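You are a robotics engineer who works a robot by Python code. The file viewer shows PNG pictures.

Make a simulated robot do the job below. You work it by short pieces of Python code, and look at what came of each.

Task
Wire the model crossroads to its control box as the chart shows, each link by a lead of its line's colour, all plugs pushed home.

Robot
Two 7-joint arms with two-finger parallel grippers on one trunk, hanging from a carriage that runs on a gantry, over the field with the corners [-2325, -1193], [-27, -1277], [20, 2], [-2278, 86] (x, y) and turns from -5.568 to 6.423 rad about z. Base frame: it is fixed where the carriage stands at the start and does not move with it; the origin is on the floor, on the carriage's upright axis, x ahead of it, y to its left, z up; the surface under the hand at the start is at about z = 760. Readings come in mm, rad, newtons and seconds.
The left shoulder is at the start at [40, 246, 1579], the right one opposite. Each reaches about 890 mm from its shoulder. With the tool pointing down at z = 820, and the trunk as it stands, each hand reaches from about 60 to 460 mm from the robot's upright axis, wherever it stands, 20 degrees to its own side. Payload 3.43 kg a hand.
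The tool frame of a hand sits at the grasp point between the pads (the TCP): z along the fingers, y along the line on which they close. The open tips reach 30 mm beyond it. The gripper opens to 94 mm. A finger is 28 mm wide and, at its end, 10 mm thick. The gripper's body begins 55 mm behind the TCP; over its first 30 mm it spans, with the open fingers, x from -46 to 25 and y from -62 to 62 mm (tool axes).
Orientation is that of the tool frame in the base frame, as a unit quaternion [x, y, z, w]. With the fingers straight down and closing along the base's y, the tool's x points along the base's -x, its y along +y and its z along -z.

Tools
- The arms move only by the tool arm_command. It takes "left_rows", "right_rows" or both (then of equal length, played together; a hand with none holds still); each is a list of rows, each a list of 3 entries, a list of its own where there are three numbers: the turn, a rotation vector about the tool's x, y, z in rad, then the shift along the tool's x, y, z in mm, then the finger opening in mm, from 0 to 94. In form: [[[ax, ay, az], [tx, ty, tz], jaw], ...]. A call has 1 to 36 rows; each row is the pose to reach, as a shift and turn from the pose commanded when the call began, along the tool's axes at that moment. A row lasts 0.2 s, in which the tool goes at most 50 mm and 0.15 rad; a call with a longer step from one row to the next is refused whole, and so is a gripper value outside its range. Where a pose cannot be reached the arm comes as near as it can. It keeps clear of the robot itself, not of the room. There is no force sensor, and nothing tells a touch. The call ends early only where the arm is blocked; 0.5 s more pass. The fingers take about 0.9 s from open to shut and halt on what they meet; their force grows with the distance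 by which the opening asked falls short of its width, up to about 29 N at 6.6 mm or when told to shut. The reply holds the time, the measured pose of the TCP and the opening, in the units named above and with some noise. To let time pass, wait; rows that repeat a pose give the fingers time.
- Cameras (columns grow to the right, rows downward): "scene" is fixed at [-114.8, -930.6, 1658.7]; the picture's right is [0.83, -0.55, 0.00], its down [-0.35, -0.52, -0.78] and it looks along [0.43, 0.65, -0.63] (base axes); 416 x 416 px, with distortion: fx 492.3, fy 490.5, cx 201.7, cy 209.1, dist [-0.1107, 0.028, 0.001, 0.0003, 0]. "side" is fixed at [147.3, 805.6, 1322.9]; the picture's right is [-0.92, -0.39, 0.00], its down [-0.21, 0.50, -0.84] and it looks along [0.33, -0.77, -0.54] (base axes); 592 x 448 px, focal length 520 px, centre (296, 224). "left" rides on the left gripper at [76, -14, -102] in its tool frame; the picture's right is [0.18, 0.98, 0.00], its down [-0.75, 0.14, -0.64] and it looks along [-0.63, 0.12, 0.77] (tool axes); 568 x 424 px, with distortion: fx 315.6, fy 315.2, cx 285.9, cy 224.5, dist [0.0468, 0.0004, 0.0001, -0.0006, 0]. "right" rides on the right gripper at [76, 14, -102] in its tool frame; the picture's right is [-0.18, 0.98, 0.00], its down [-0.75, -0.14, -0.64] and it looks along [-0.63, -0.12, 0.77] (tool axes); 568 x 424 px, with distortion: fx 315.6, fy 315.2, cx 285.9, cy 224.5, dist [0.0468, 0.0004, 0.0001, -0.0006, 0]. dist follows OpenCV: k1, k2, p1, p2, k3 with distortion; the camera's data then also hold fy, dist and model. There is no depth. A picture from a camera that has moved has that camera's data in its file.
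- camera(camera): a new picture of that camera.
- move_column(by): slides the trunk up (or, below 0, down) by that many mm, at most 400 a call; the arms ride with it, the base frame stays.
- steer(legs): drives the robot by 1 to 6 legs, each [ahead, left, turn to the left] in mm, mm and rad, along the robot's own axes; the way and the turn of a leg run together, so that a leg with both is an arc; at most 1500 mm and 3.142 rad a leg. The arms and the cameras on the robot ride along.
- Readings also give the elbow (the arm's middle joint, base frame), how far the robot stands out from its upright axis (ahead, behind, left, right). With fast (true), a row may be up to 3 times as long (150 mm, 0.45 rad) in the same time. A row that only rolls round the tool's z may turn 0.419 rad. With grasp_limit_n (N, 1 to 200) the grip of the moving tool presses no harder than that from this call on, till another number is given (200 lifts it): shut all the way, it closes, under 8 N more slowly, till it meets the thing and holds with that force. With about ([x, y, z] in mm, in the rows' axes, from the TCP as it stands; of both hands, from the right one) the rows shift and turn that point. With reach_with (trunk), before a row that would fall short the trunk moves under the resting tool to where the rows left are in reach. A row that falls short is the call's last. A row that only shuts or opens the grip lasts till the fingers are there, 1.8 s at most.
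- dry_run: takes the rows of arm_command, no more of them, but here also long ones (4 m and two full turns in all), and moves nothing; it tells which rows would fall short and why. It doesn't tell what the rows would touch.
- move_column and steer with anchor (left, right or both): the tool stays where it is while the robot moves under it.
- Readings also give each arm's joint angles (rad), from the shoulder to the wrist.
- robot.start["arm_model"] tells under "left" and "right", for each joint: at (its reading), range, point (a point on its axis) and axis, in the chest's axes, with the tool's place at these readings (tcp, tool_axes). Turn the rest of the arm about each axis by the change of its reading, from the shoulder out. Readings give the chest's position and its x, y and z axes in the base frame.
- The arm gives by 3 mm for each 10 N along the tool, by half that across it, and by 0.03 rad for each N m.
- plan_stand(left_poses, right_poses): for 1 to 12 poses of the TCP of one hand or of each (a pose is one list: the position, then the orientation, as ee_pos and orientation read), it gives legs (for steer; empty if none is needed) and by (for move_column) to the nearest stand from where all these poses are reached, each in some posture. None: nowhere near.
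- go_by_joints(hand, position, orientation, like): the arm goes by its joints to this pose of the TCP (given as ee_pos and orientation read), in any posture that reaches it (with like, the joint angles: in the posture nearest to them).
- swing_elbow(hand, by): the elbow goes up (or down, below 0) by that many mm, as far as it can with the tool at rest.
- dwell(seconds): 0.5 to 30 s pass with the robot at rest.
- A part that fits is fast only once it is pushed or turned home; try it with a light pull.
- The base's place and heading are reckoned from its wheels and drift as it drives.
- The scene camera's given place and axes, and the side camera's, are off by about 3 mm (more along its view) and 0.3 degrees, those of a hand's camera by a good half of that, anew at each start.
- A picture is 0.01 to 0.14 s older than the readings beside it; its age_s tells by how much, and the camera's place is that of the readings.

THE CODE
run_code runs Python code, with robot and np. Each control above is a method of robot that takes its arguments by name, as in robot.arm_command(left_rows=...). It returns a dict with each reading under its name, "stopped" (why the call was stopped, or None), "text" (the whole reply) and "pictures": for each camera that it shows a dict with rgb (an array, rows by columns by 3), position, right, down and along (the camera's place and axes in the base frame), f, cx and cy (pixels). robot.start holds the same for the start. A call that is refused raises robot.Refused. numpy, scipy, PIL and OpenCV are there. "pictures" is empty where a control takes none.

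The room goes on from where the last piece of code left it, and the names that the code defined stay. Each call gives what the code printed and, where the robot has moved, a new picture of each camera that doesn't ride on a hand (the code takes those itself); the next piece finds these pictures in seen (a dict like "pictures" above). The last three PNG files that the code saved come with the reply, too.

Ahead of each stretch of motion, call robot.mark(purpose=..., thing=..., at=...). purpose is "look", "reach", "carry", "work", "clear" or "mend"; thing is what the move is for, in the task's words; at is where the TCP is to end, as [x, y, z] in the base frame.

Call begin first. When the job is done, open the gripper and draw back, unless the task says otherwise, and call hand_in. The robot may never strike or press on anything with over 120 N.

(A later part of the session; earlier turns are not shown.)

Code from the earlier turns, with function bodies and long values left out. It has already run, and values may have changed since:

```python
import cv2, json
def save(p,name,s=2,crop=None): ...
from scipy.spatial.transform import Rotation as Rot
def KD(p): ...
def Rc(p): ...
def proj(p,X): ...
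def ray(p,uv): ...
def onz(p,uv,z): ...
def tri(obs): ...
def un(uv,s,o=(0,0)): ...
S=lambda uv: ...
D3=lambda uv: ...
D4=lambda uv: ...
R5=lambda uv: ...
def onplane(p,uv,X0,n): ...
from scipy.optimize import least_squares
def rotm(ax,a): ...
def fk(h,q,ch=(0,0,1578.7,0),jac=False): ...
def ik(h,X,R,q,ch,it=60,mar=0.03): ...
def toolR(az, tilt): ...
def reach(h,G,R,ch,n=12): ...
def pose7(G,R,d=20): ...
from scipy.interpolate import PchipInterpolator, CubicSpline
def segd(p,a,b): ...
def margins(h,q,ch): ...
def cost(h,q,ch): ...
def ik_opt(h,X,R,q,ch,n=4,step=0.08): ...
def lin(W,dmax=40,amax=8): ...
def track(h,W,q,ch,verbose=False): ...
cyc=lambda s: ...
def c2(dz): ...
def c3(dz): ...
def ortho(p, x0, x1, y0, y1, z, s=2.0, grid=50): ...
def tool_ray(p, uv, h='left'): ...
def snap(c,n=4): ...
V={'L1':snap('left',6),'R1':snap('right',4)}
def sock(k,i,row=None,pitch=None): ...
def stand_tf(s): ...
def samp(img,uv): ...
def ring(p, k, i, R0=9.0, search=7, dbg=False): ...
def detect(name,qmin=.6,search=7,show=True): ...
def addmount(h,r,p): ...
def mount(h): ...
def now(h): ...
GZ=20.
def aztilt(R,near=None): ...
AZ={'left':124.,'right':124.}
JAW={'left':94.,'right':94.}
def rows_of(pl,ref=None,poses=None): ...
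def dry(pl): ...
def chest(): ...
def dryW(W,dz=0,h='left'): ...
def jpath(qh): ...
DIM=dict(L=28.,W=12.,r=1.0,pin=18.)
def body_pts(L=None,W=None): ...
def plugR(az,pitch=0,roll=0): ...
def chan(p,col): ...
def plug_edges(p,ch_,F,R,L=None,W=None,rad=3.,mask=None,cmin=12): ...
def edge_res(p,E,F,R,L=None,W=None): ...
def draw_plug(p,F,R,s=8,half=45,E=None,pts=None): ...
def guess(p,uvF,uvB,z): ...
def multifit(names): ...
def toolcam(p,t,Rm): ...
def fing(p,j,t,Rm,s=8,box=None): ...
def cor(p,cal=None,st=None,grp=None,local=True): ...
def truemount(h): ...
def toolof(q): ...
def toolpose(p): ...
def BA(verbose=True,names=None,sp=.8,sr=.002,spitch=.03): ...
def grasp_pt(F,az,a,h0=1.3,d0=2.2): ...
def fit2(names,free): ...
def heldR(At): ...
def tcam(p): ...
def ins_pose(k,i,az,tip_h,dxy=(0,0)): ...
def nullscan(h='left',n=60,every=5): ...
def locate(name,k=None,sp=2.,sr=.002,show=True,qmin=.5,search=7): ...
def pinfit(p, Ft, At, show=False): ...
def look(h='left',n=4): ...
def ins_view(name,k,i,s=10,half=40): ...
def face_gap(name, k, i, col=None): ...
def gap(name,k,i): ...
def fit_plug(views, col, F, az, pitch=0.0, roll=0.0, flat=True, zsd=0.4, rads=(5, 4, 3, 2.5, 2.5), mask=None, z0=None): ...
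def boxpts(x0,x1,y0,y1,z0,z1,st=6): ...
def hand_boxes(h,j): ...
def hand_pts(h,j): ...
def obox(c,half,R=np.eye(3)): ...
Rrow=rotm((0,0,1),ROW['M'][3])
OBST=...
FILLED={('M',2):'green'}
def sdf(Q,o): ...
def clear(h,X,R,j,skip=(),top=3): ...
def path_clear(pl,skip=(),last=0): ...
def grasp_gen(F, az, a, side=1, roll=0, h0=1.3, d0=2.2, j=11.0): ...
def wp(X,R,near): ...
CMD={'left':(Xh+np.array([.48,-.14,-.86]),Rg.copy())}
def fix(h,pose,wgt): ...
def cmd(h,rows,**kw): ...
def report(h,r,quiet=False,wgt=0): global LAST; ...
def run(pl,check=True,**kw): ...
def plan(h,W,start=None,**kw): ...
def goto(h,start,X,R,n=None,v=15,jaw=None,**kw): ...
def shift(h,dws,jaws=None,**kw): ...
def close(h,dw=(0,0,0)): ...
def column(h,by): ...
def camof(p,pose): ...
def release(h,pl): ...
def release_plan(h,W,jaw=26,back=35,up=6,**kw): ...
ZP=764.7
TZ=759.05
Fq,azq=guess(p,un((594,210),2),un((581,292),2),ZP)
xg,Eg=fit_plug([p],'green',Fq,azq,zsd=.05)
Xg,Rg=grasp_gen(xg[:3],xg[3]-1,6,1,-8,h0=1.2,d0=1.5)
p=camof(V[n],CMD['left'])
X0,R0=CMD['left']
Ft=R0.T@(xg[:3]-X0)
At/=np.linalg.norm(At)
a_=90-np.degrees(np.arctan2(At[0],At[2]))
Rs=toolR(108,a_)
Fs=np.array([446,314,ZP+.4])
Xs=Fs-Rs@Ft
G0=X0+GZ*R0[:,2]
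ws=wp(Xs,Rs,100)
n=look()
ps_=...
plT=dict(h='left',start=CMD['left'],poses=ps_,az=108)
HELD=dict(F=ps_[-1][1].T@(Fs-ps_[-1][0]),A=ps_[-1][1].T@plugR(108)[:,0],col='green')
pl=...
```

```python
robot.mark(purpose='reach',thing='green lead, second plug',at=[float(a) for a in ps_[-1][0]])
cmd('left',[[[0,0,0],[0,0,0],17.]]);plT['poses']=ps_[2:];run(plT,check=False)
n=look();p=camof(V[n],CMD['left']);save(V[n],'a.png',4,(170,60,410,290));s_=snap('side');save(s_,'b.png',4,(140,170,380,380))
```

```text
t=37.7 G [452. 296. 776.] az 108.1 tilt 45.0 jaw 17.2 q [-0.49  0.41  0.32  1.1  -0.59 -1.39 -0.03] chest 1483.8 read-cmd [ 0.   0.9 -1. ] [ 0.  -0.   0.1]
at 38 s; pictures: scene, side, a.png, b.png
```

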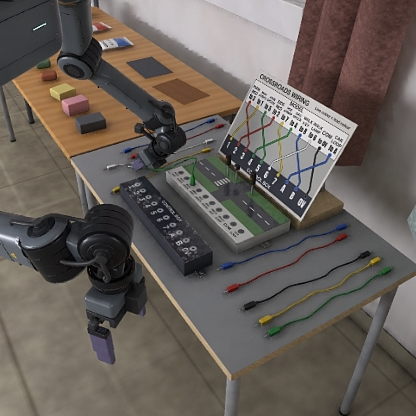

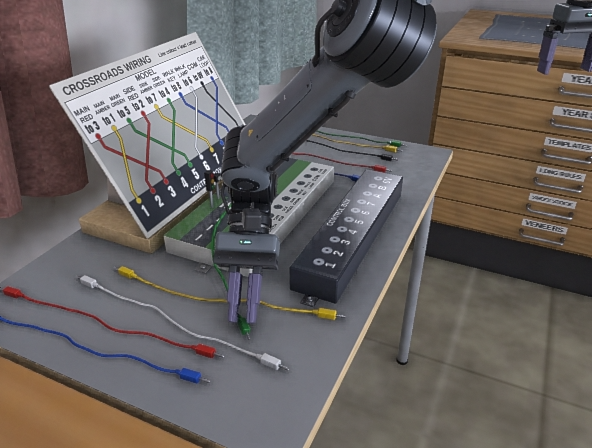

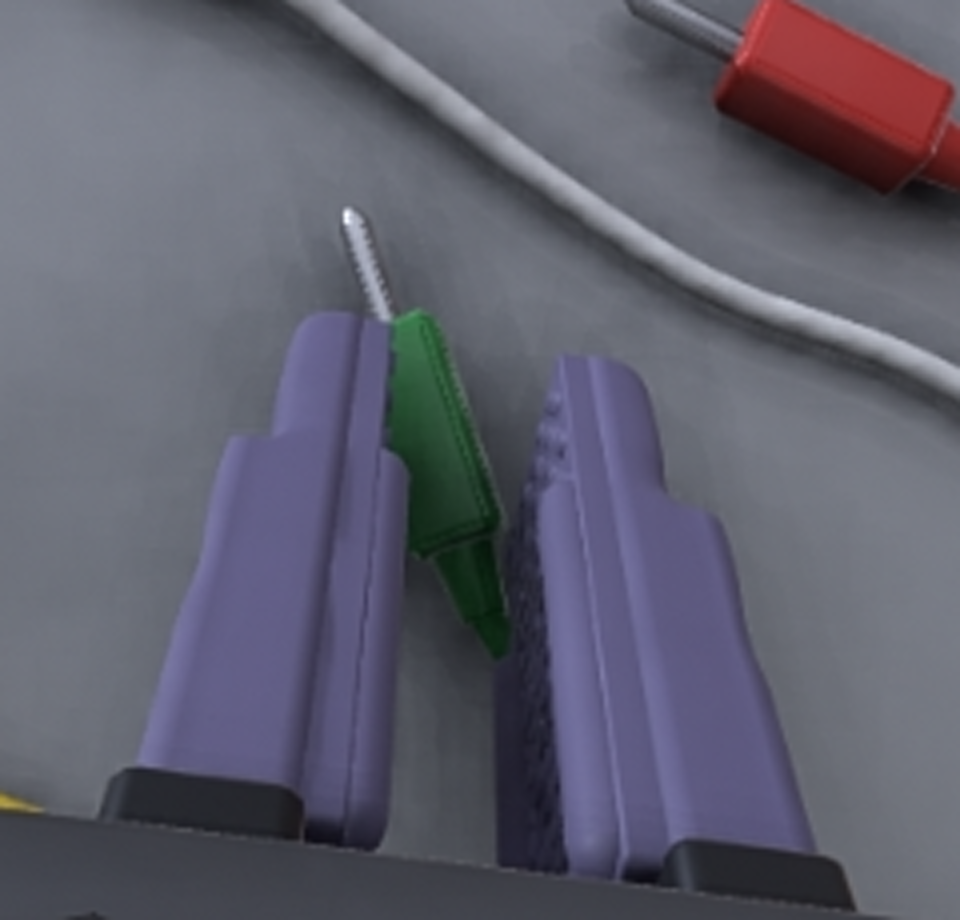

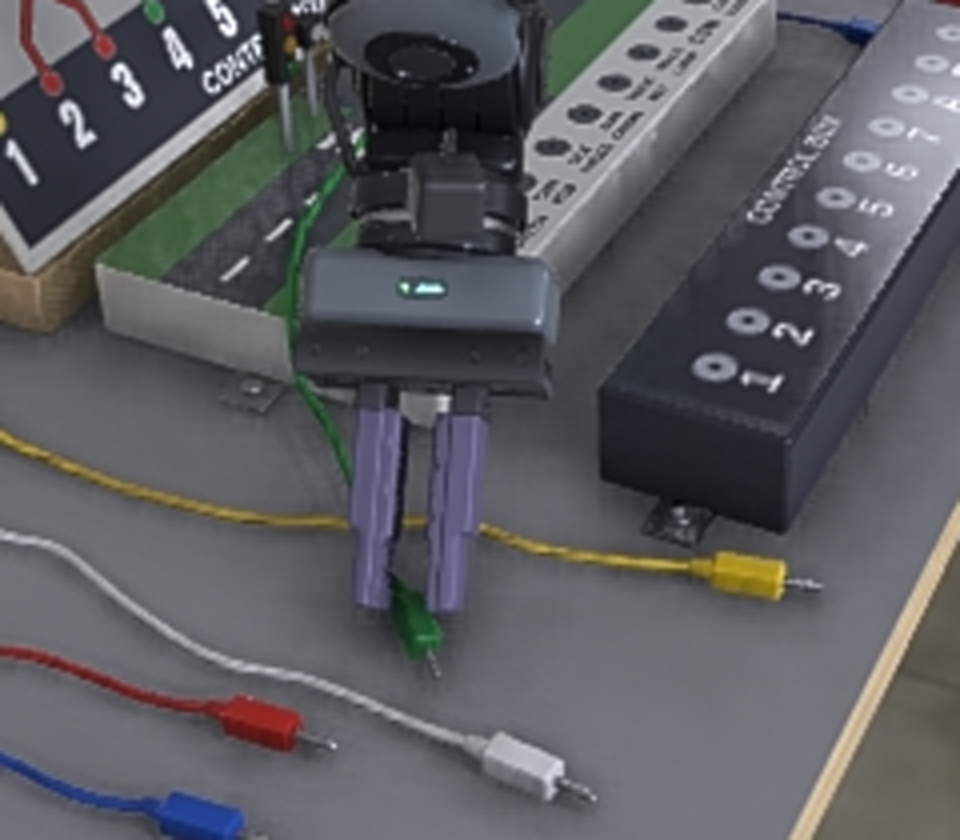

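```python
def finger_mask(p,j):
    q=tcam(p);m=np.zeros(p['rgb'].shape[:2],np.uint8)
    B=hand_boxes(p['cam'],j)[:4]+[(9,14.5,s*(j/2-1.8),s*j/2,-50,2) for s in(-1,1)]+[(-32,25,-47,47,-58,-55)]
    for b in B:
        uv=proj(q,[[x_,y_,z_] for x_ in b[:2] for y_ in b[2:4] for z_ in b[4:]]);cv2.fillConvexPoly(m,cv2.convexHull(np.round(uv).astype(np.int32)),1)
    return lambda c:bool(m[int(np.clip(round(c[1]),0,m.shape[0]-1)),int(np.clip(round(c[0]),0,m.shape[1]-1))])
def from_tip(p,uvTip,uvBack,z=None):
    a,b=onz(p,[uvTip,uvBack],ZP if z is None else z);az=np.degrees(np.arctan2(a[1]-b[1],a[0]-b[0]));print('tip to back %.1f'%np.linalg.norm(a-b));return a-plugR(az)[:,0]*DIM['pin'],az
Fq,azq=from_tip(p,un((347,208),4,(170,60)),un((462,548),4,(170,60)));print(Fq,azq)
xg,Eg=fit_plug([p],'green',Fq,azq,zsd=.05,mask=finger_mask(V[n],17.2),rads=(3,2.5,2.5))
x2,E2=fit_plug([p,cor(s_)],'green',Fq,azq,zsd=3,flat=False,mask=finger_mask(V[n],17.2),rads=(3,2.5,2.5))
save(np.hstack([draw_plug(p,xg[:3],plugR(*xg[3:]),s=6,half=55,E=Eg[0]),draw_plug(cor(s_),xg[:3],plugR(*xg[3:]),s=15,half=22)]),'a.png',1)
```

```text
tip to back 44.1
[437.   312.52 764.7 ] 134.3122057314917
green F [436.41 312.17 764.7 ] az/pitch/roll [133.76   0.     0.  ] rms 0.18 [36]
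green F [436.98 311.84 766.89] az/pitch/roll [134.36  -2.98 -10.96] rms 0.38 [36, 20]
at 38 s; pictures: a.png
```

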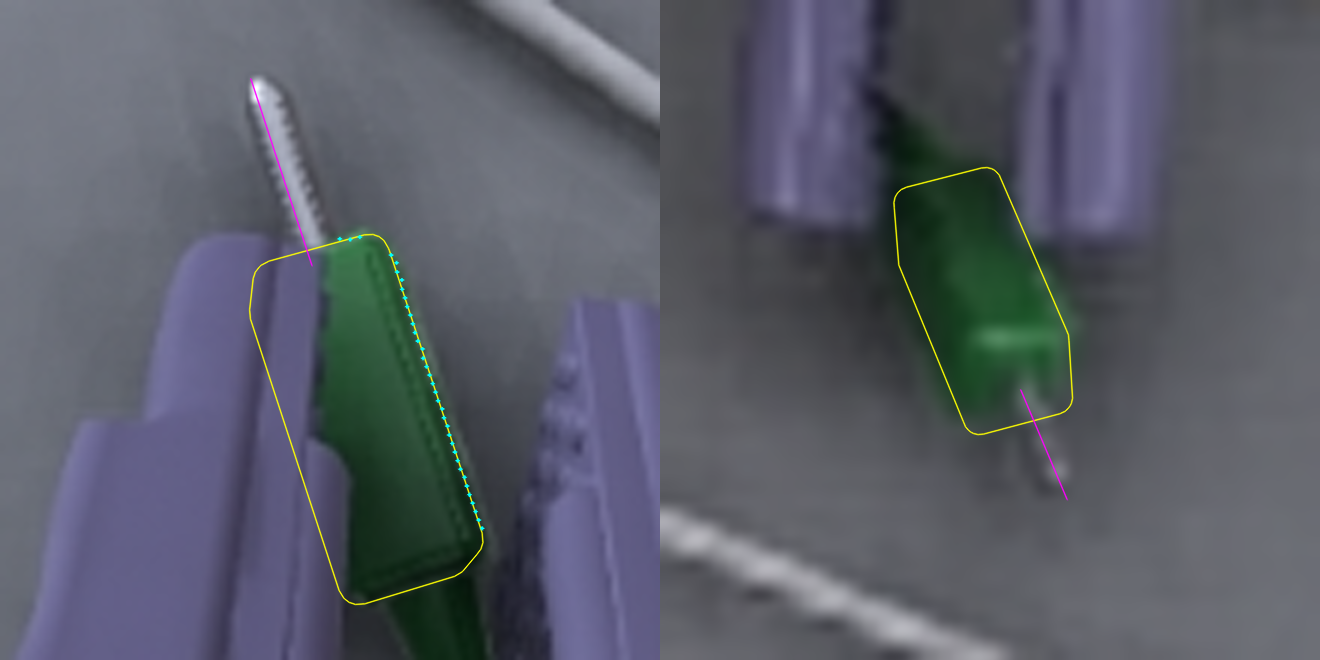

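```python
Xg,Rg=grasp_gen([436.8,312.3,ZP],132,45,h0=1.2,d0=2.2)
pl=plan('left',[wp(Xg,Rg,120)],Rend=Rg,jaw=21,jspan=(0,.5));path_clear(pl,skip=('table',));run(pl)
def see_plug(col,F,az,n=None,**kw):
    n=n or look();p=camof(V[n],CMD['left']);x,E=fit_plug([p],col,np.array(F,float),az,zsd=.05,mask=finger_mask(V[n],JAW['left']),**kw)
    Xt,Rt=CMD['left'];print('in tool F',Rt.T@(x[:3]-Xt),'A',Rt.T@plugR(*x[3:])[:,0])
    save(draw_plug(p,x[:3],plugR(*x[3:]),s=6,half=60,E=E[0]),'a.png',1);return n,x
n,xg=see_plug('green',[436.8,312.3,ZP],134,rads=(7,5,3,2.5,2.5))
```

```text
clearance [(17.1, 'box', 0), (19.2, 'model', 3), (57.6, 'M2c', 3)]
6 rows: every row is in reach
t=39.4 G [449. 298. 777.] az 132.2 tilt 44.8 jaw 20.9 q [-0.33  0.35  0.66  0.88 -0.61 -1.49 -0.03] chest 1483.8 read-cmd [-0.3 -0.4 -0.6] [-0.2 -0.1  0.2]
green F [436.12 313.14 764.7 ] az/pitch/roll [139.52  -0.01  -2.32] rms 0.22 [68]
in tool F [ 5.61  0.19 43.09] A [ 0.7  -0.13  0.7 ]
at 39 s; pictures: scene, side, a.png
```

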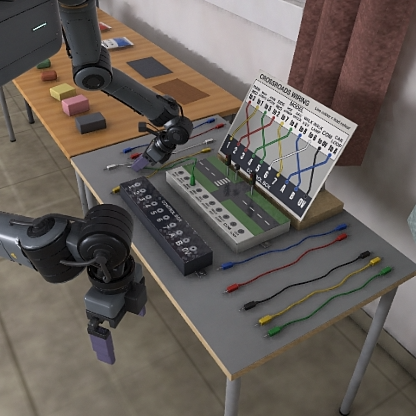

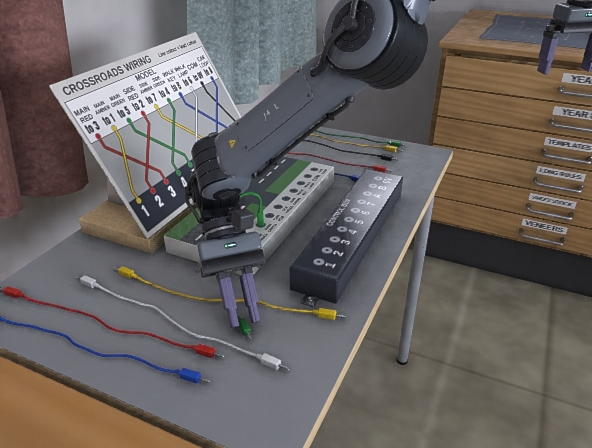

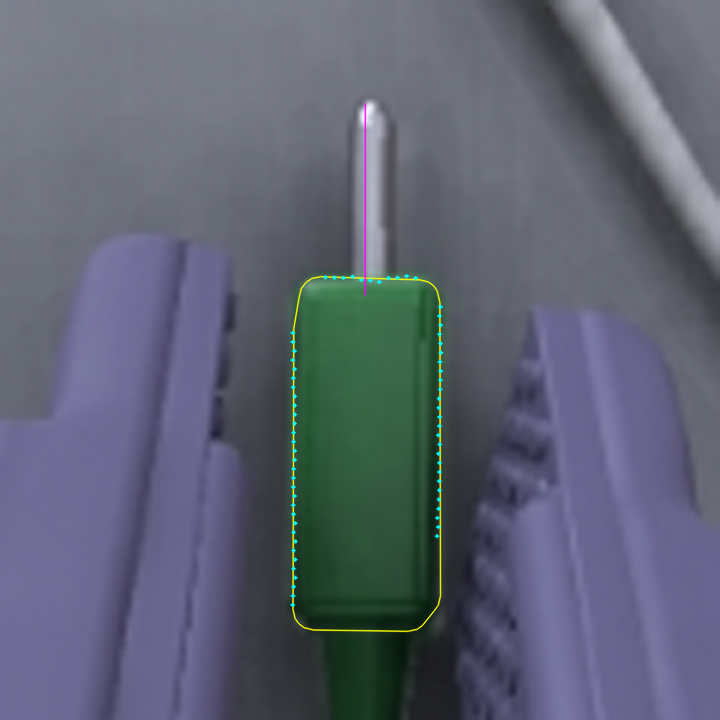

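```python
def seat(col,F,A,n=None,show=True):
    # after closing: slide along the pin's direction and sideways to match the picture; the depth (height over the table) is kept
    n=n or look();q=tcam(V[n]);C=chan(V[n],col);m=finger_mask(V[n],11.);A=np.array(A,float);A[1]=0;A/=np.linalg.norm(A);F=np.array(F,float);F[1]=0
    pose=lambda x:(F+A*x[0]+[0,x[1],0],heldR((A+[0,x[2],0])/np.linalg.norm(A+[0,x[2],0])))
    x=np.zeros(3)
    for rad in(6,4,2.5,2.5):
        E=plug_edges(q,C,*pose(x),rad=rad,mask=m)
        x=least_squares(lambda x:np.r_[edge_res(q,E,*pose(x)),x[0]/3,(x[1]+.2)/.15,x[2]/.01],x,loss='soft_l1',f_scale=.3).x
    Fh,Rh=pose(x);HELD.update(F=Fh,A=Rh[:,0],col=col);print('seat',x,HELD,'tip corner behind face %.1f'%((Fh-[14,0,30])@Rh[:,0]))
    if show:save(draw_plug(q,Fh,Rh,s=6,half=60,E=E),'a.png',1)
    return n
Rt=CMD['left'][1];close('left',Rt[:,1]*2+plugR(132)[:,0]*.8)
Xt,Rt=CMD['left'];seat('green',Rt.T@(xg[:3]-Xt),Rt.T@plugR(132)[:,0])
```

```text
t=40.1 G [449. 300. 778.] az 132.2 tilt 44.9 jaw 10.9 q [-0.33  0.35  0.66  0.88 -0.61 -1.49 -0.03] chest 1483.8 read-cmd [-1.   0.6  0.8] [-0.1 -0.   0.2]
seat [ 0.45 -0.14 -0.  ] {'F': array([ 5.37, -0.14, 42.84]), 'A': array([ 0.71, -0.  ,  0.71]), 'col': 'green'} tip corner behind face 3.0
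at 40 s; pictures: scene, side, a.png
```

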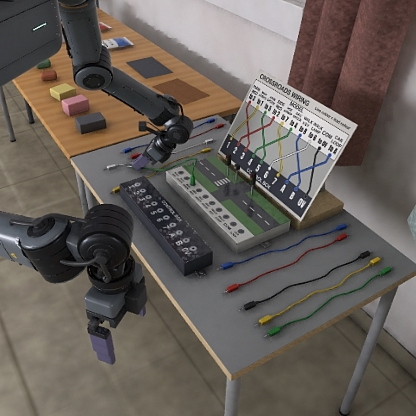

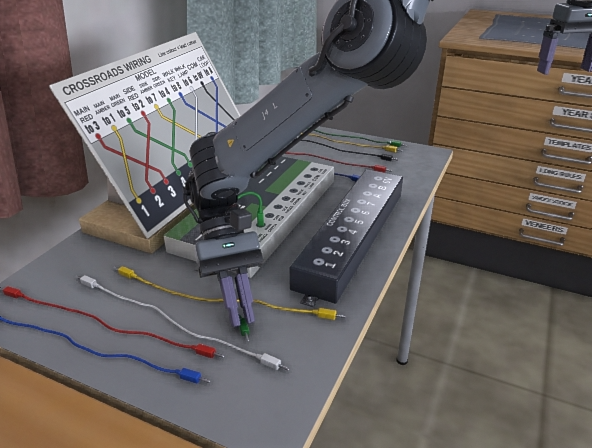

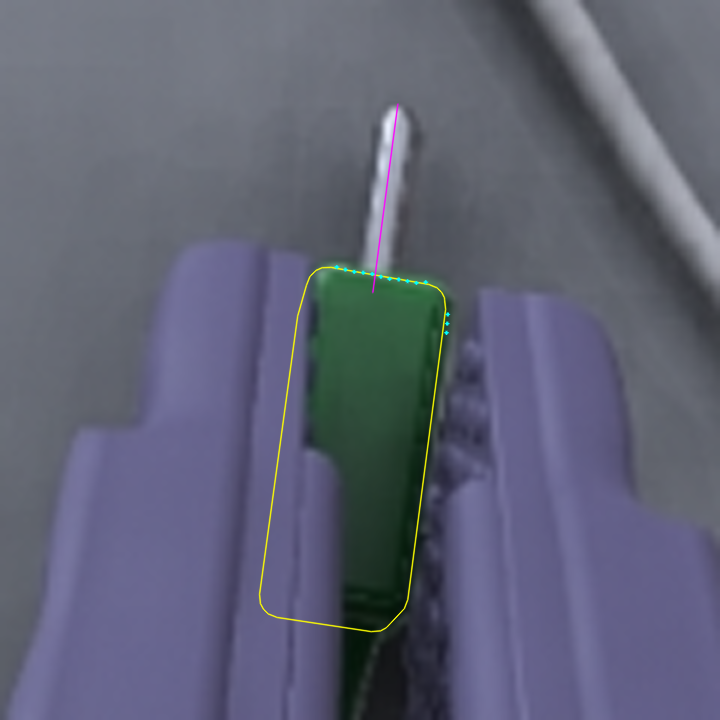

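```python
X,R,w=ins_pose('B',4,176,12)
G0=CMD['left'][0]+GZ*CMD['left'][1][:,2]
pl=plan('left',[(*(G0+[-3,-8,42]),133,34),(395,180,885,150,-15),(362,45,880,172,-42),w],Rend=R);path_clear(pl)
robot.mark(purpose='carry',thing='green lead to socket 5',at=[float(a) for a in X])
run(pl)
n=look();p=locate(n);save(ins_view(n,'B',4,s=8),'a.png',1);print('pnp-cmd',toolof(p)[0]-CMD['left'][0]);save(V[n],'b.png',2)
```

```text
clearance [(7.7, 'table', 0), (27.8, 'model', 0), (31.6, 'box', 16)]
17 rows: every row is in reach
t=46.7 G [364.  15. 857.] az 175.7 tilt -45.0 jaw 10.9 q [-0.65  0.35 -0.72  1.7   1.28 -0.53  0.7 ] chest 1484.2 read-cmd [ 1.5 -2.  -0.5] [ 0.3  0.1 -0.3]
L21 M0 M1 M2 M5 M6 M7 M8 M9 B1 B2 B3 B4 B5 B6 B7  corr [-0.68  0.54  0.53] [-0.01 -0.02  0.08] rms 0.15
tip - socket [ 0.66 -1.59 12.05] lean deg [-0.07  0.28]
pnp-cmd [ 0.43 -1.33  0.18]
at 47 s; pictures: scene, side, a.png, b.png
```

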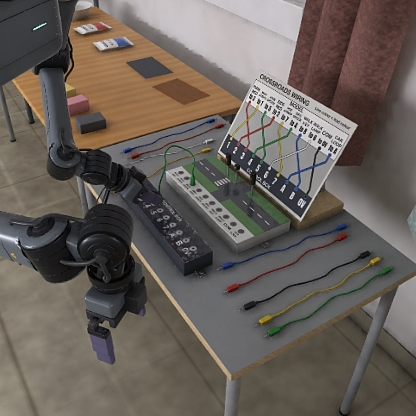

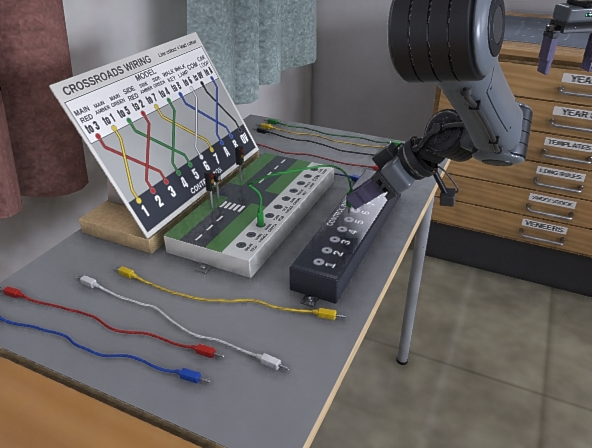

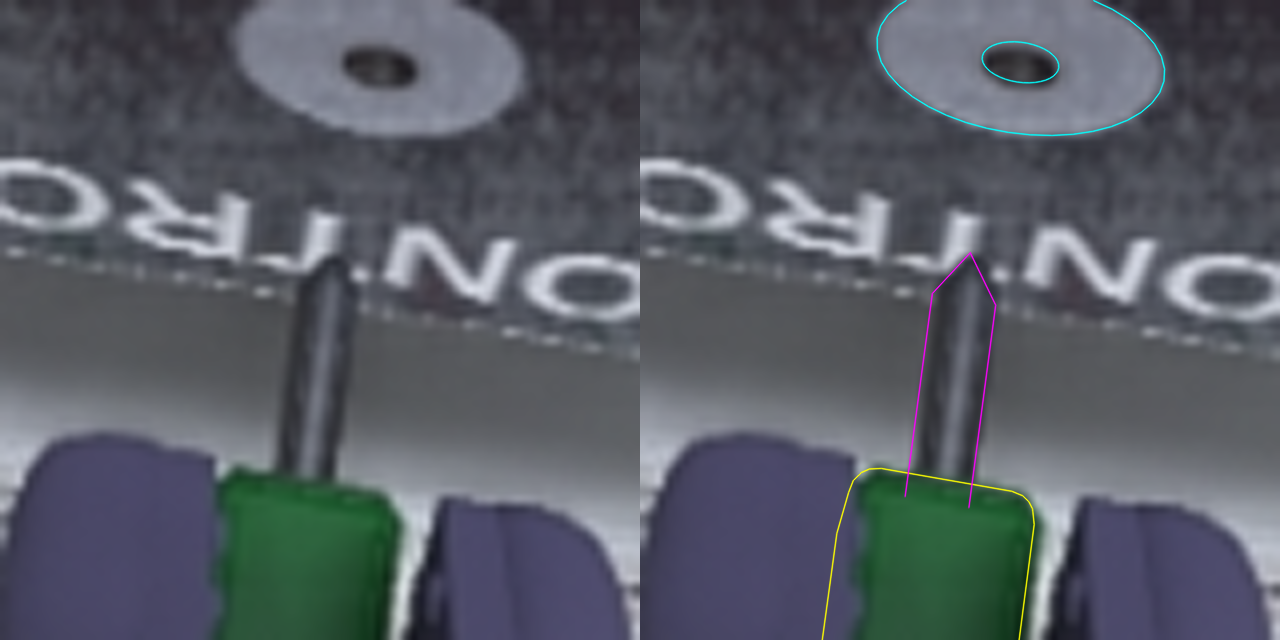

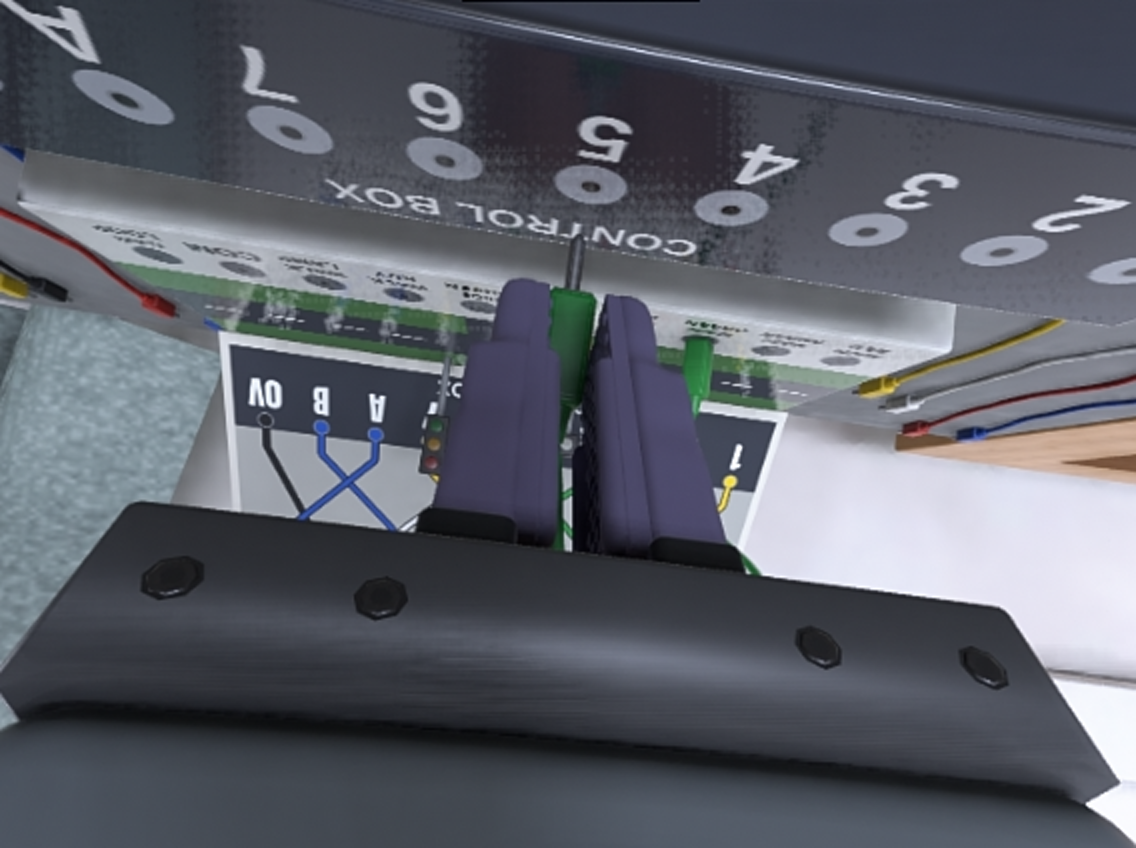

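```python
HELD['F'][1]+=.25
CTIP=[None]
def enter(p,k,i,az,depth=-4.5,h='left',row=None):
    st=toolof(p);fix(h,st,.6);X,R,w=ins_pose(k,i,az,depth);X1=ins_pose(k,i,az,2.5)[0];X0,R0=st
    robot.mark(purpose='work',thing='%s plug into %s'%(HELD['col'],NAMES[k][i]),at=[float(a) for a in X+[0,0,-DIM['pin']-depth]])
    rv=Rot.from_matrix(R0.T@R).as_rotvec();Xm=X1.copy();Xm[2]=(X0[2]+X1[2])/2;Xm[:2]=X0[:2]+.8*(X1-X0)[:2]
    rows=[[[float(a) for a in rv],[float(a) for a in R0.T@(x_-X0)],0.] for x_ in(Xm,X1,(X1+X)/2,X)]
    r=cmd(h,rows);report(h,r);CTIP[0]=np.array([0,0,depth])
    n=look(h);p=locate(n,k=row or k);im=ins_view(n,k,i,s=7);save(im,'a.png',1);return n,p
NAMES={'M':['MAIN RED','MAIN AMBER','MAIN GREEN','SIDE RED','SIDE AMBER','SIDE GREEN','WALK KEY','WALK LAMP','COM','CAR LOOP'],'B':['socket '+s for s in '1 2 3 4 5 6 7 A B 0V'.split()]}
p=locate(n,k='B');ins_view(n,'B',4)
n,p=enter(p,'B',4,176)
```

```text
L21 B1 B2 B3 B4 B5 B6 B7  corr [-0.6   0.68  0.51] [-0.07  0.   -0.06] rms 0.08
tip - socket [ 0.73 -1.28 12.03] lean deg [-0.09  0.22]
t=48.1 G [362.  17. 841.] az 176.0 tilt -45.3 jaw 10.9 q [-0.67  0.29 -0.65  1.63  1.2  -0.46  0.73] chest 1483.9 read-cmd [-0.  -0.8  0.2] [-0.1 -0.2 -0.1]
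L22 B0 B1 B2 B3 B4 B5 B6 B7  corr [-0.72  0.61 -0.22] [-0.01  0.    0.05] rms 0.08
tip - socket [-0.64  0.12 -4.51] lean deg [ 0.21 -0.18]
at 48 s; pictures: scene, side, a.png
```

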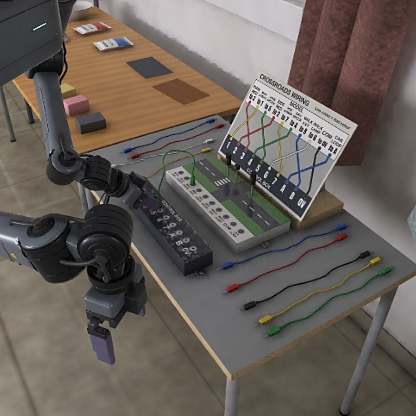

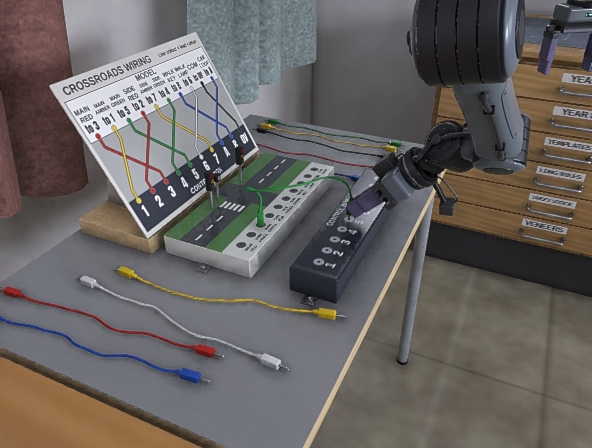

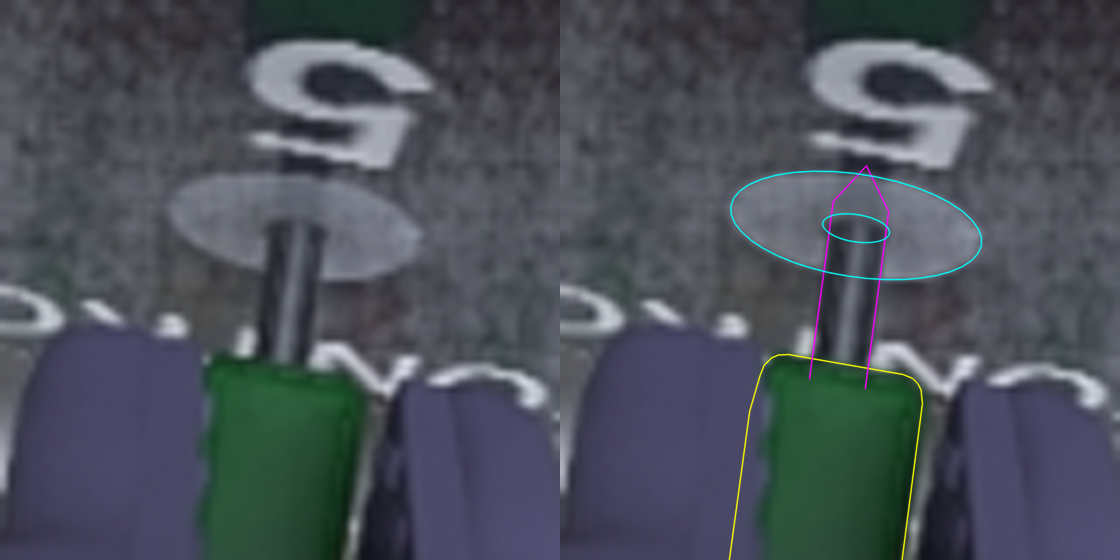

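```python
def tipoff(p,k,i):
    Xt,Rt=toolof(p);return Xt+Rt@(HELD['F']+DIM['pin']*HELD['A'])-sock(k,i)
def home(p,k,i,over=4.5,pull=1.2,h='left'):
    e=tipoff(p,k,i);lat=np.clip(e[:2]-CTIP[0][:2],-2,2);dz=-(DIM['pin']+over)-CTIP[0][2]
    shift(h,[(*(lat*.9),-2.5),(*lat,dz*.45),(*lat,dz*.75),(*lat,dz*.93),(*lat,dz)])
    n=look(h);p=locate(n,k=k);a=ins_view(n,k,i,s=7);gap(n,k,i);e1=tipoff(p,k,i)
    if e1[2]>-DIM['pin']+1.6:
        save(a,'a.png',1);print('NOT HOME');return n,p
    up=e1[2]+DIM['pin']+over+pull
    shift(h,[(0,0,up*.5),(0,0,up*.9),(0,0,up)])
    n=look(h);p=locate(n,k=k);b=ins_view(n,k,i,s=7);gap(n,k,i);print('rose under the pull %.2f'%(tipoff(p,k,i)[2]-e1[2]))
    save(np.hstack([a[:,:560],b[:,:560]]),'a.png',1);FILLED[k,i]=HELD['col'];return n,p
n,p=home(p,'B',4)
```

```text
t=49.2 G [362.  17. 828.] az 176.3 tilt -45.9 jaw 10.9 q [-0.65  0.27 -0.64  1.57  1.19 -0.44  0.76] chest 1484.0 read-cmd [ 0.6 -0.9  3.6] [-0.3 -0.8  0.2]
L23 B0 B1 B2 B3 B5 B6 B7  corr [-1.09  0.46  0.71] [ 0.06 -0.    0.1 ] rms 0.27
tip - socket [ -0.54  -0.02 -16.  ] lean deg [ 0.88 -0.33]
profile -1.5:25,44,36 -1.2:41,58,52 -0.9:47,62,59 -0.6:47,62,59 -0.3:47,64,59 0.0:46,67,58 0.3:40,67,52 0.6:33,68,46 0.9:27,68,41 1.2:24,68,38 1.5:27,73,41 1.8:34,80,48
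t=49.9 G [362.  16. 830.] az 176.1 tilt -45.4 jaw 10.9 q [-0.65  0.28 -0.64  1.59  1.18 -0.45  0.76] chest 1483.6 read-cmd [ 0.1 -1.2 -0.8] [-0.1 -0.3 -0.1]
L24 B1 B2 B3 B5 B6 B7  corr [-0.02  0.91 -0.54] [-0.03  0.    0.02] rms 0.11
tip - socket [ -0.45   0.09 -16.02] lean deg [ 0.29 -0.23]
profile -1.5:26,44,36 -1.2:40,56,51 -0.9:46,60,57 -0.6:46,59,57 -0.3:46,60,57 0.0:46,65,58 0.3:41,66,53 0.6:34,66,46 0.9:29,67,41 1.2:24,67,37 1.5:25,70,38 1.8:31,77,45
rose under the pull -0.02
at 50 s; pictures: scene, side, a.png
```

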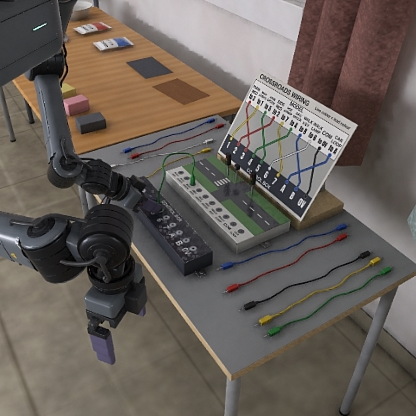

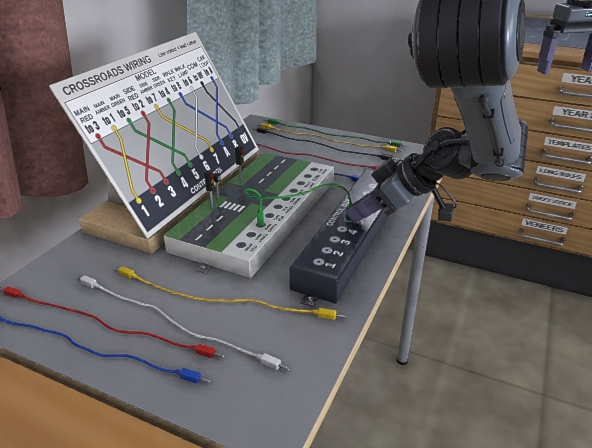

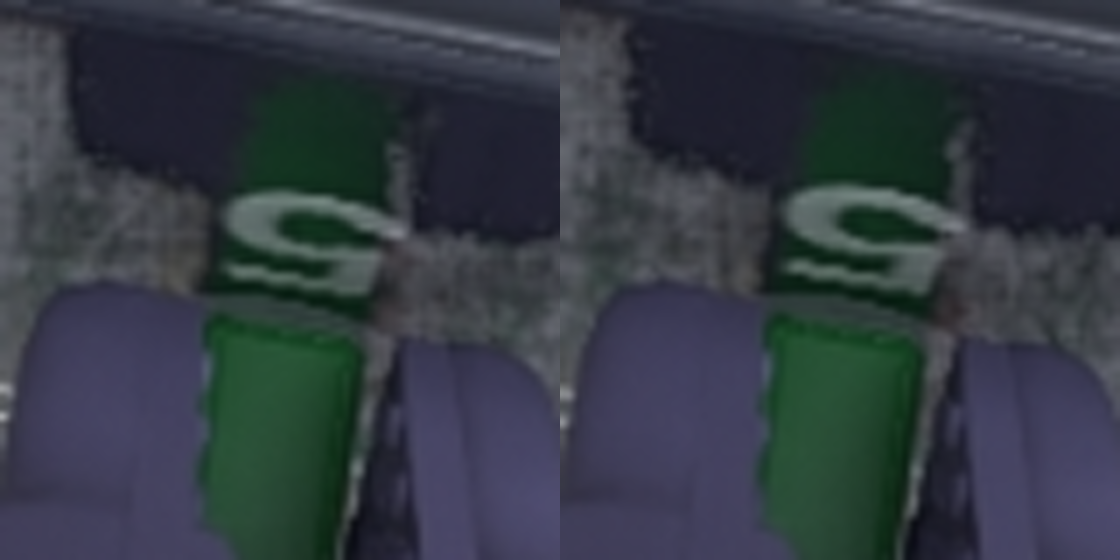

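```python
pl=release_plan('left',[(325,-30,945,165,-25)],back=40,up=8);path_clear(pl,skip=('B4',))
robot.mark(purpose='clear',thing='green plug in socket 5',at=[float(a) for a in pl['poses'][-1][0]])
release('left',pl)
n=look();s_=snap('side');c_=snap('scene');save(s_,'a.png',4,(170,120,420,320));save(V[n],'b.png',2);save(c_,'c.png',5,(120,120,300,270))
```

```text
clearance [(10.0, 'box', 0), (59.6, 'table', 0)]
8 rows: every row is in reach
t=52.9 G [325. -30. 945.] az 165.2 tilt -25.0 jaw 25.9 q [-0.81  0.32 -0.56  2.22  1.17 -0.88  0.21] chest 1484.2 read-cmd [-0.3 -0.1 -0. ] [ 0.1 -0.   0.2]
at 53 s; pictures: scene, side, a.png, b.png, c.png
```

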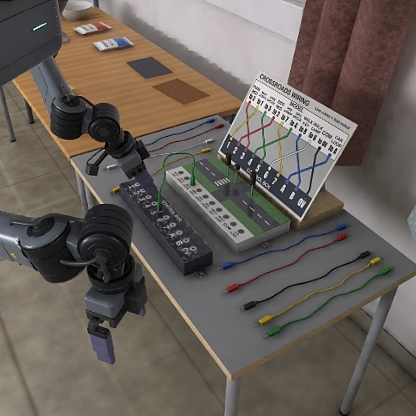

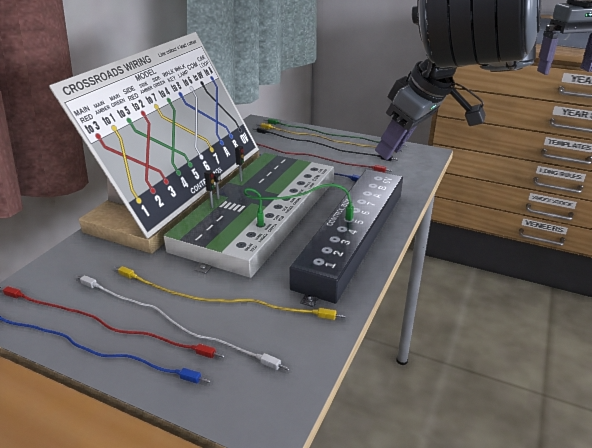

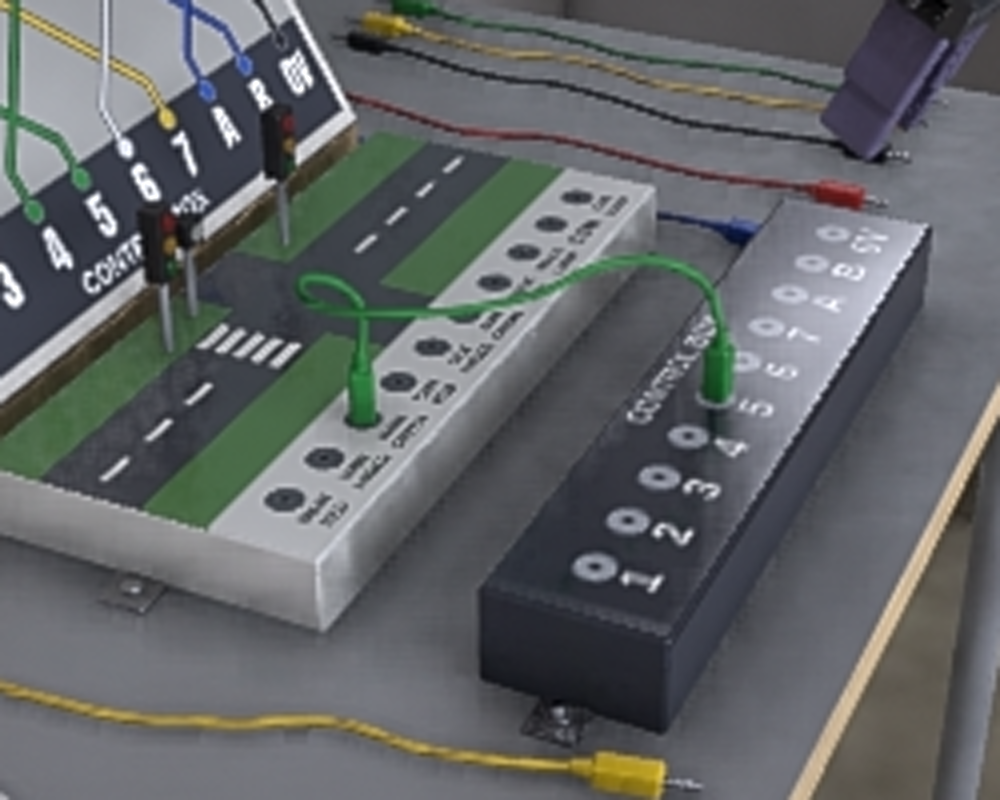

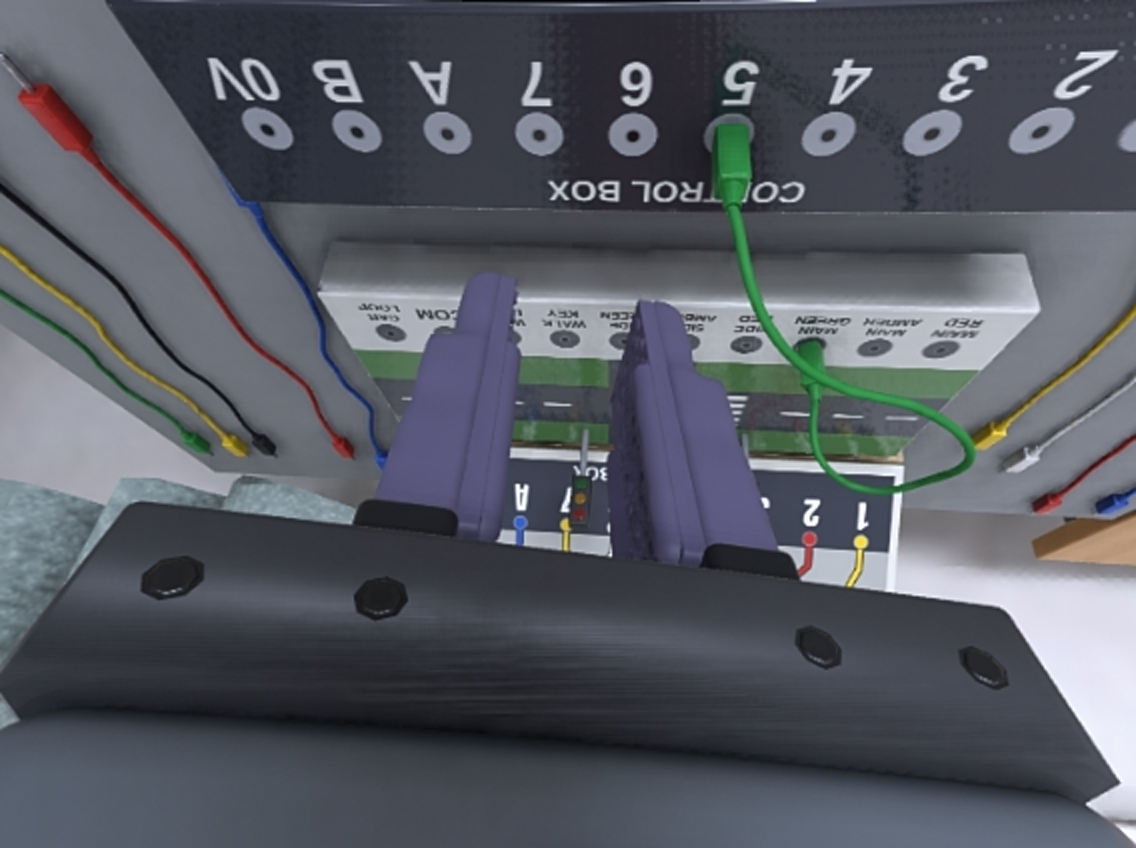

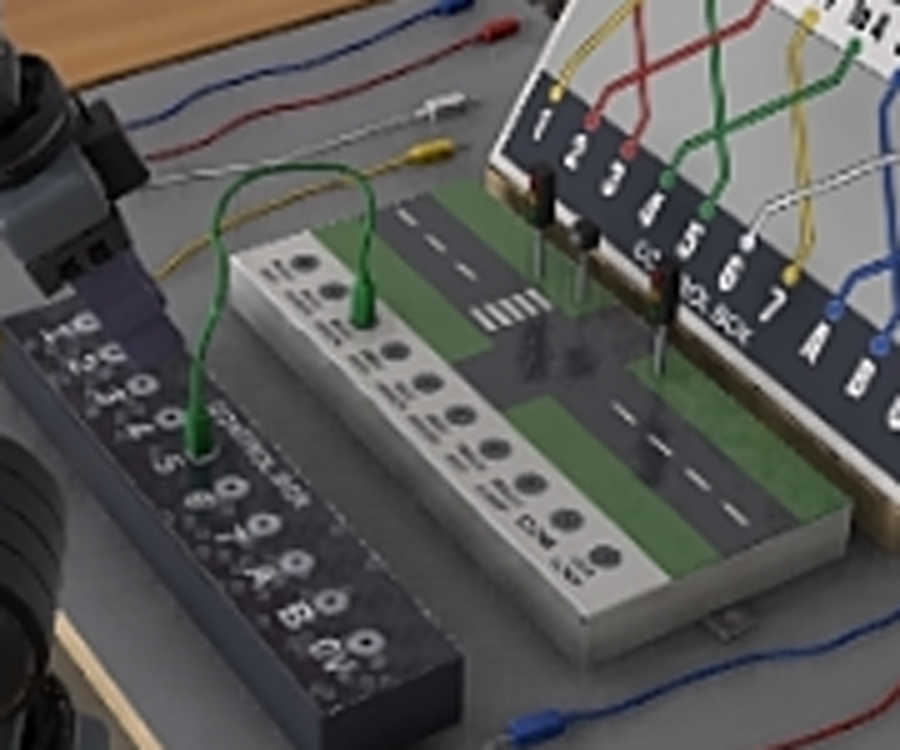

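```python
p=locate(n);fix('left',toolof(p),.5)
sc=cor(V['scene1']) ; sc0=cor(V['scene0'])
PLUG={}
for nm,col,cs in (('Rblue','blue',[(548,823),(1007,669)]),('Rred','red',[(572,912),(1006,709)]),('Rblack','black',[(639,982),(1099,778)]),('Ryellow','yellow',[(700,1039),(1140,804)]),('Rgreen','green',[(737,1085),(1182,843)])):
    for e,uv,az in (('n',cs[0],178),('f',cs[1],-2)):
        C_=onz(sc0,S(uv),ZP)[0];vs=[sc0]+([cor(V['R0'])] if e=='f' and nm in('Rblack','Ryellow','Rgreen') else [])+([cor(V['L1'])] if e=='f' and nm in('Rred','Rblue') else [])
        print(nm+e,end=' ');x_,_=fit_plug(vs,col,C_+plugR(az)[:,0]*13.6,az,zsd=.05,rads=(3,2,2));PLUG[nm+e]=x_
for nm,col,uv,az in (('Lyellowf','yellow',(378,518),-7),('Lwhitef','white',(263,545),-8),('Lredf','red',(36,576),-3)):
    ps=cor(V['side0']);C_=onz(ps,D3(uv),ZP)[0];print(nm,end=' ');PLUG[nm]=fit_plug([ps,sc0],col,C_+plugR(az)[:,0]*13.6,az,zsd=.05,rads=(3,2,2))[0]
def hover_pose(x,a,back=85,side=1):
    Xg,Rg=grasp_gen(x[:3],x[3],a,side);return Xg-Rg[:,2]*back+[0,0,12],Rg
Xh,Rh=hover_pose(PLUG['Rredf'],60)
for dz in (150,200):
  for via,near in (([(450,-170,1000,80,15)],0),([(450,-200,1000,260,15)],360)):
    pl=plan('left',via+[wp(Xh+[0,0,dz],Rh,near)]);Xg,Rg=grasp_gen(PLUG['Rredf'][:3],PLUG['Rredf'][3],60);pl['poses'].append((Xg+[0,0,dz],Rg,26));print(dz,near,end=' ');dry(pl)
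```

```text
L25 M0 M1 M2 M3 M5 M6 M9 B1 B2 B3 B5 B6 B7 B8 B9  corr [-0.97  0.65 -0.08] [-0.01 -0.03  0.04] rms 0.09
Rbluen blue F [ 418.34 -221.85  764.7 ] az/pitch/roll [167.75   0.    -0.  ] rms 0.18 [14]
Rbluef blue F [ 800.1 -283.6  764.7] az/pitch/roll [-9.74  0.01 -0.01] rms 0.28 [12, 14]
Rredn red F [ 383.77 -293.88  764.7 ] az/pitch/roll [177.41   0.    -0.  ] rms 0.18 [16]
Rredf red F [ 769.97 -312.28  764.7 ] az/pitch/roll [-2.41  0.01 -0.01] rms 0.32 [12, 16]
Rblackn black F [ 383.36 -360.35  764.7 ] az/pitch/roll [174.77   0.     0.  ] rms 0.12 [16]
Rblackf black F [ 770.2  -397.47  764.7 ] az/pitch/roll [-6.49  0.02 -0.  ] rms 0.29 [12, 23]
Ryellown yellow F [ 387.17 -414.52  764.7 ] az/pitch/roll [176.94  -0.    -0.  ] rms 0.39 [16]
Ryellowf yellow F [ 774.68 -428.35  764.7 ] az/pitch/roll [ 2.17  0.03 -0.  ] rms 0.53 [12, 22]
Rgreenn green F [ 383.46 -450.51  764.7 ] az/pitch/roll [176.93   0.    -0.01] rms 0.23 [16]
Rgreenf green F [ 770.4  -468.17  764.7 ] az/pitch/roll [-1.95  0.03  0.  ] rms 0.40 [12, 22]
Lyellowf yellow F [708.58 262.27 764.7 ] az/pitch/roll [-4.05  0.   -0.01] rms 0.60 [18, 12]
Lwhitef white F [753.11 306.92 764.7 ] az/pitch/roll [-5.56  0.02 -0.  ] rms 0.63 [19, 9]
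Lredf red F [848.64 379.82 764.7 ] az/pitch/roll [ 1.45  0.01 -0.01] rms 0.55 [21, 10]
150 0 29 rows: left hand would fall short: row 10, 11, 12, 13, 14, 15, 16, 17, 18, 19, 20, 21, 22, 23, 24, 25, 26, 27, 28, 29 (row 10: the arm would meet the robot's body; short by 13.0 mm and 0.105 rad; another posture of the arm reaches the last pose; with reach_with the robot looks for a place from which the rows are in reach)
150 360 32 rows: left hand would fall short: row 4, 5, 6, 7, 8, 9, 10, 11, 12, 13, 14, 15, 16, 17, 18, 19, 20, 21, 22, 23, 24 (row 4: the arm would meet the robot's body; short by 6.0 mm and 0.035 rad; another posture of the arm reaches the last pose; with reach_with the robot looks for a place from which the rows are in reach)
200 0 29 rows: left hand would fall short: row 10, 11, 12, 13, 14, 15, 16, 17, 18, 19, 20, 21, 22, 23, 24, 25, 26, 27, 28, 29 (row 10: the arm would meet the robot's body; short by 8.0 mm and 0.07 rad; another posture of the arm reaches the last pose; with reach_with the robot looks for a place from which the rows are in reach)
200 360 32 rows: left hand would fall short: row 4, 5, 6, 7, 8, 9, 10, 11, 12, 13, 14, 15, 16, 17, 18, 19, 20, 21, 22, 23, 24, 25 (row 4: the arm would meet the robot's body; short by 3.0 mm and 0.017 rad; another posture of the arm reaches the last pose; with reach_with the robot looks for a place from which the rows are in reach)
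at 53 s; pictures: scene, side
```

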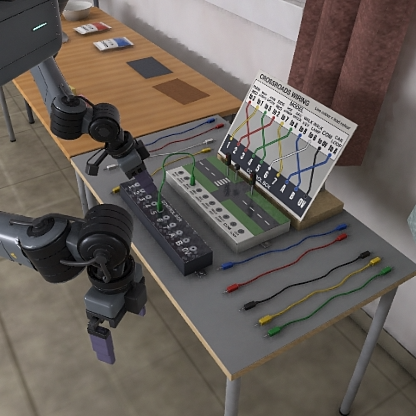

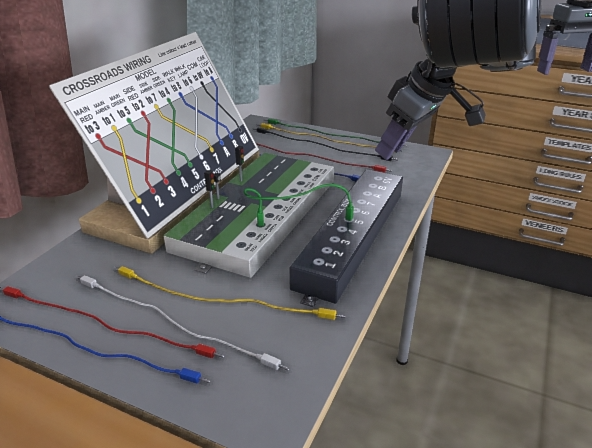

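```python
def tR(q): return toolR(q[3],q[4])@rotm((0,0,1),np.radians(q[5]))
def _plan(h,W,v=44,w=0.138,jaw=None,jspan=(0,1),start=None,Rend=None,nmin=2,ease=2.5,flip=0,azflip=-180):
    X0,R0=start;a0,t0=aztilt(R0,AZ[h]);s0=[a0,t0,0] if not flip else [a0+azflip,-t0,180*flip]
    W=np.array([list(X0+GZ*R0[:,2])+s0]+[(list(x)+[0])[:6] for x in W],float)
    r0=Rot.from_matrix(tR(W[0]).T@R0).as_rotvec();r1=np.zeros(3) if Rend is None else Rot.from_matrix(tR(W[-1]).T@Rend).as_rotvec()
    d=np.diff(W,axis=0);seg=np.maximum(np.maximum(np.linalg.norm(d[:,:3],axis=1)/v,np.radians(np.linalg.norm(d[:,3:],axis=1))/w),1e-3)
    s=np.r_[0,np.cumsum(seg)];f=PchipInterpolator(s,W);ss=np.linspace(0,s[-1],300);Q=f(ss)
    Rs=np.array([tR(q) for q in Q]);u=ss/s[-1]
    Rs=Rs@Rot.from_rotvec(np.outer(1-u,r0)+np.outer(u,r1)).as_matrix();Xs=Q[:,:3]-GZ*Rs[:,:,2]
    dt=np.maximum(np.linalg.norm(np.diff(Xs,axis=0),axis=1)/v,Rot.from_matrix(np.einsum('nji,njk->nik',Rs[:-1],Rs[1:])).magnitude()/w)+1e-9
    T_=np.r_[0,np.cumsum(dt)];n=max(int(np.ceil(T_[-1]+ease)),nmin)
    tt=np.linspace(0,n,n*20+1);e=min(ease,n/2);sp=np.minimum(1,np.minimum(tt,n-tt)/e);c=np.cumsum(sp);c=(c-c[0])/(c[-1]-c[0])
    tq=c[20::20]*T_[-1];out=[];j0=JAW[h];j1=j0 if jaw is None else jaw
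    for k,t in enumerate(tq):
        sq=np.interp(t,T_,ss);q=f(sq);uu=sq/s[-1]
        R=tR(q)@Rot.from_rotvec((1-uu)*r0+uu*r1).as_matrix()
        fj=np.clip(((k+1)/n-jspan[0])/(jspan[1]-jspan[0]),0,1)
        out.append((q[:3]-GZ*R[:,2],R,j0+(j1-j0)*fj))
    return dict(h=h,start=(X0,R0),poses=out,az=W[-1,3]+(180 if abs(W[-1,5])>90 else 0))
def dry(pl,extra=(),short=False):
    ps=list(pl['poses']);m=36-len(extra)
    if len(ps)>m: ps=[ps[int(i)] for i in np.linspace(0,len(ps)-1,m)]
    t=robot.dry_run(**{pl['h']+'_rows':rows_of(pl,poses=ps+list(extra))})['text']
    print(len(pl['poses']),'rows:',t.replace('; with reach_with the robot looks for a place from which the rows are in reach','').replace('left hand would fall ',''));return 'every row' in t
for dz in (150,200):
  for fl in (1,-1):
    pl=plan('left',[(470,-160,975,-20,48,90*fl),wp(Xh+[0,0,dz],Rh,0)],flip=fl);print(dz,fl,end=' ');dry(pl,[(Xg+[0,0,dz],Rg,26)])
```

```text
150 1 27 rows: every row is in reach
150 -1 26 rows: every row is in reach
200 1 27 rows: every row is in reach
200 -1 26 rows: every row is in reach
at 53 s; pictures: scene, side
```

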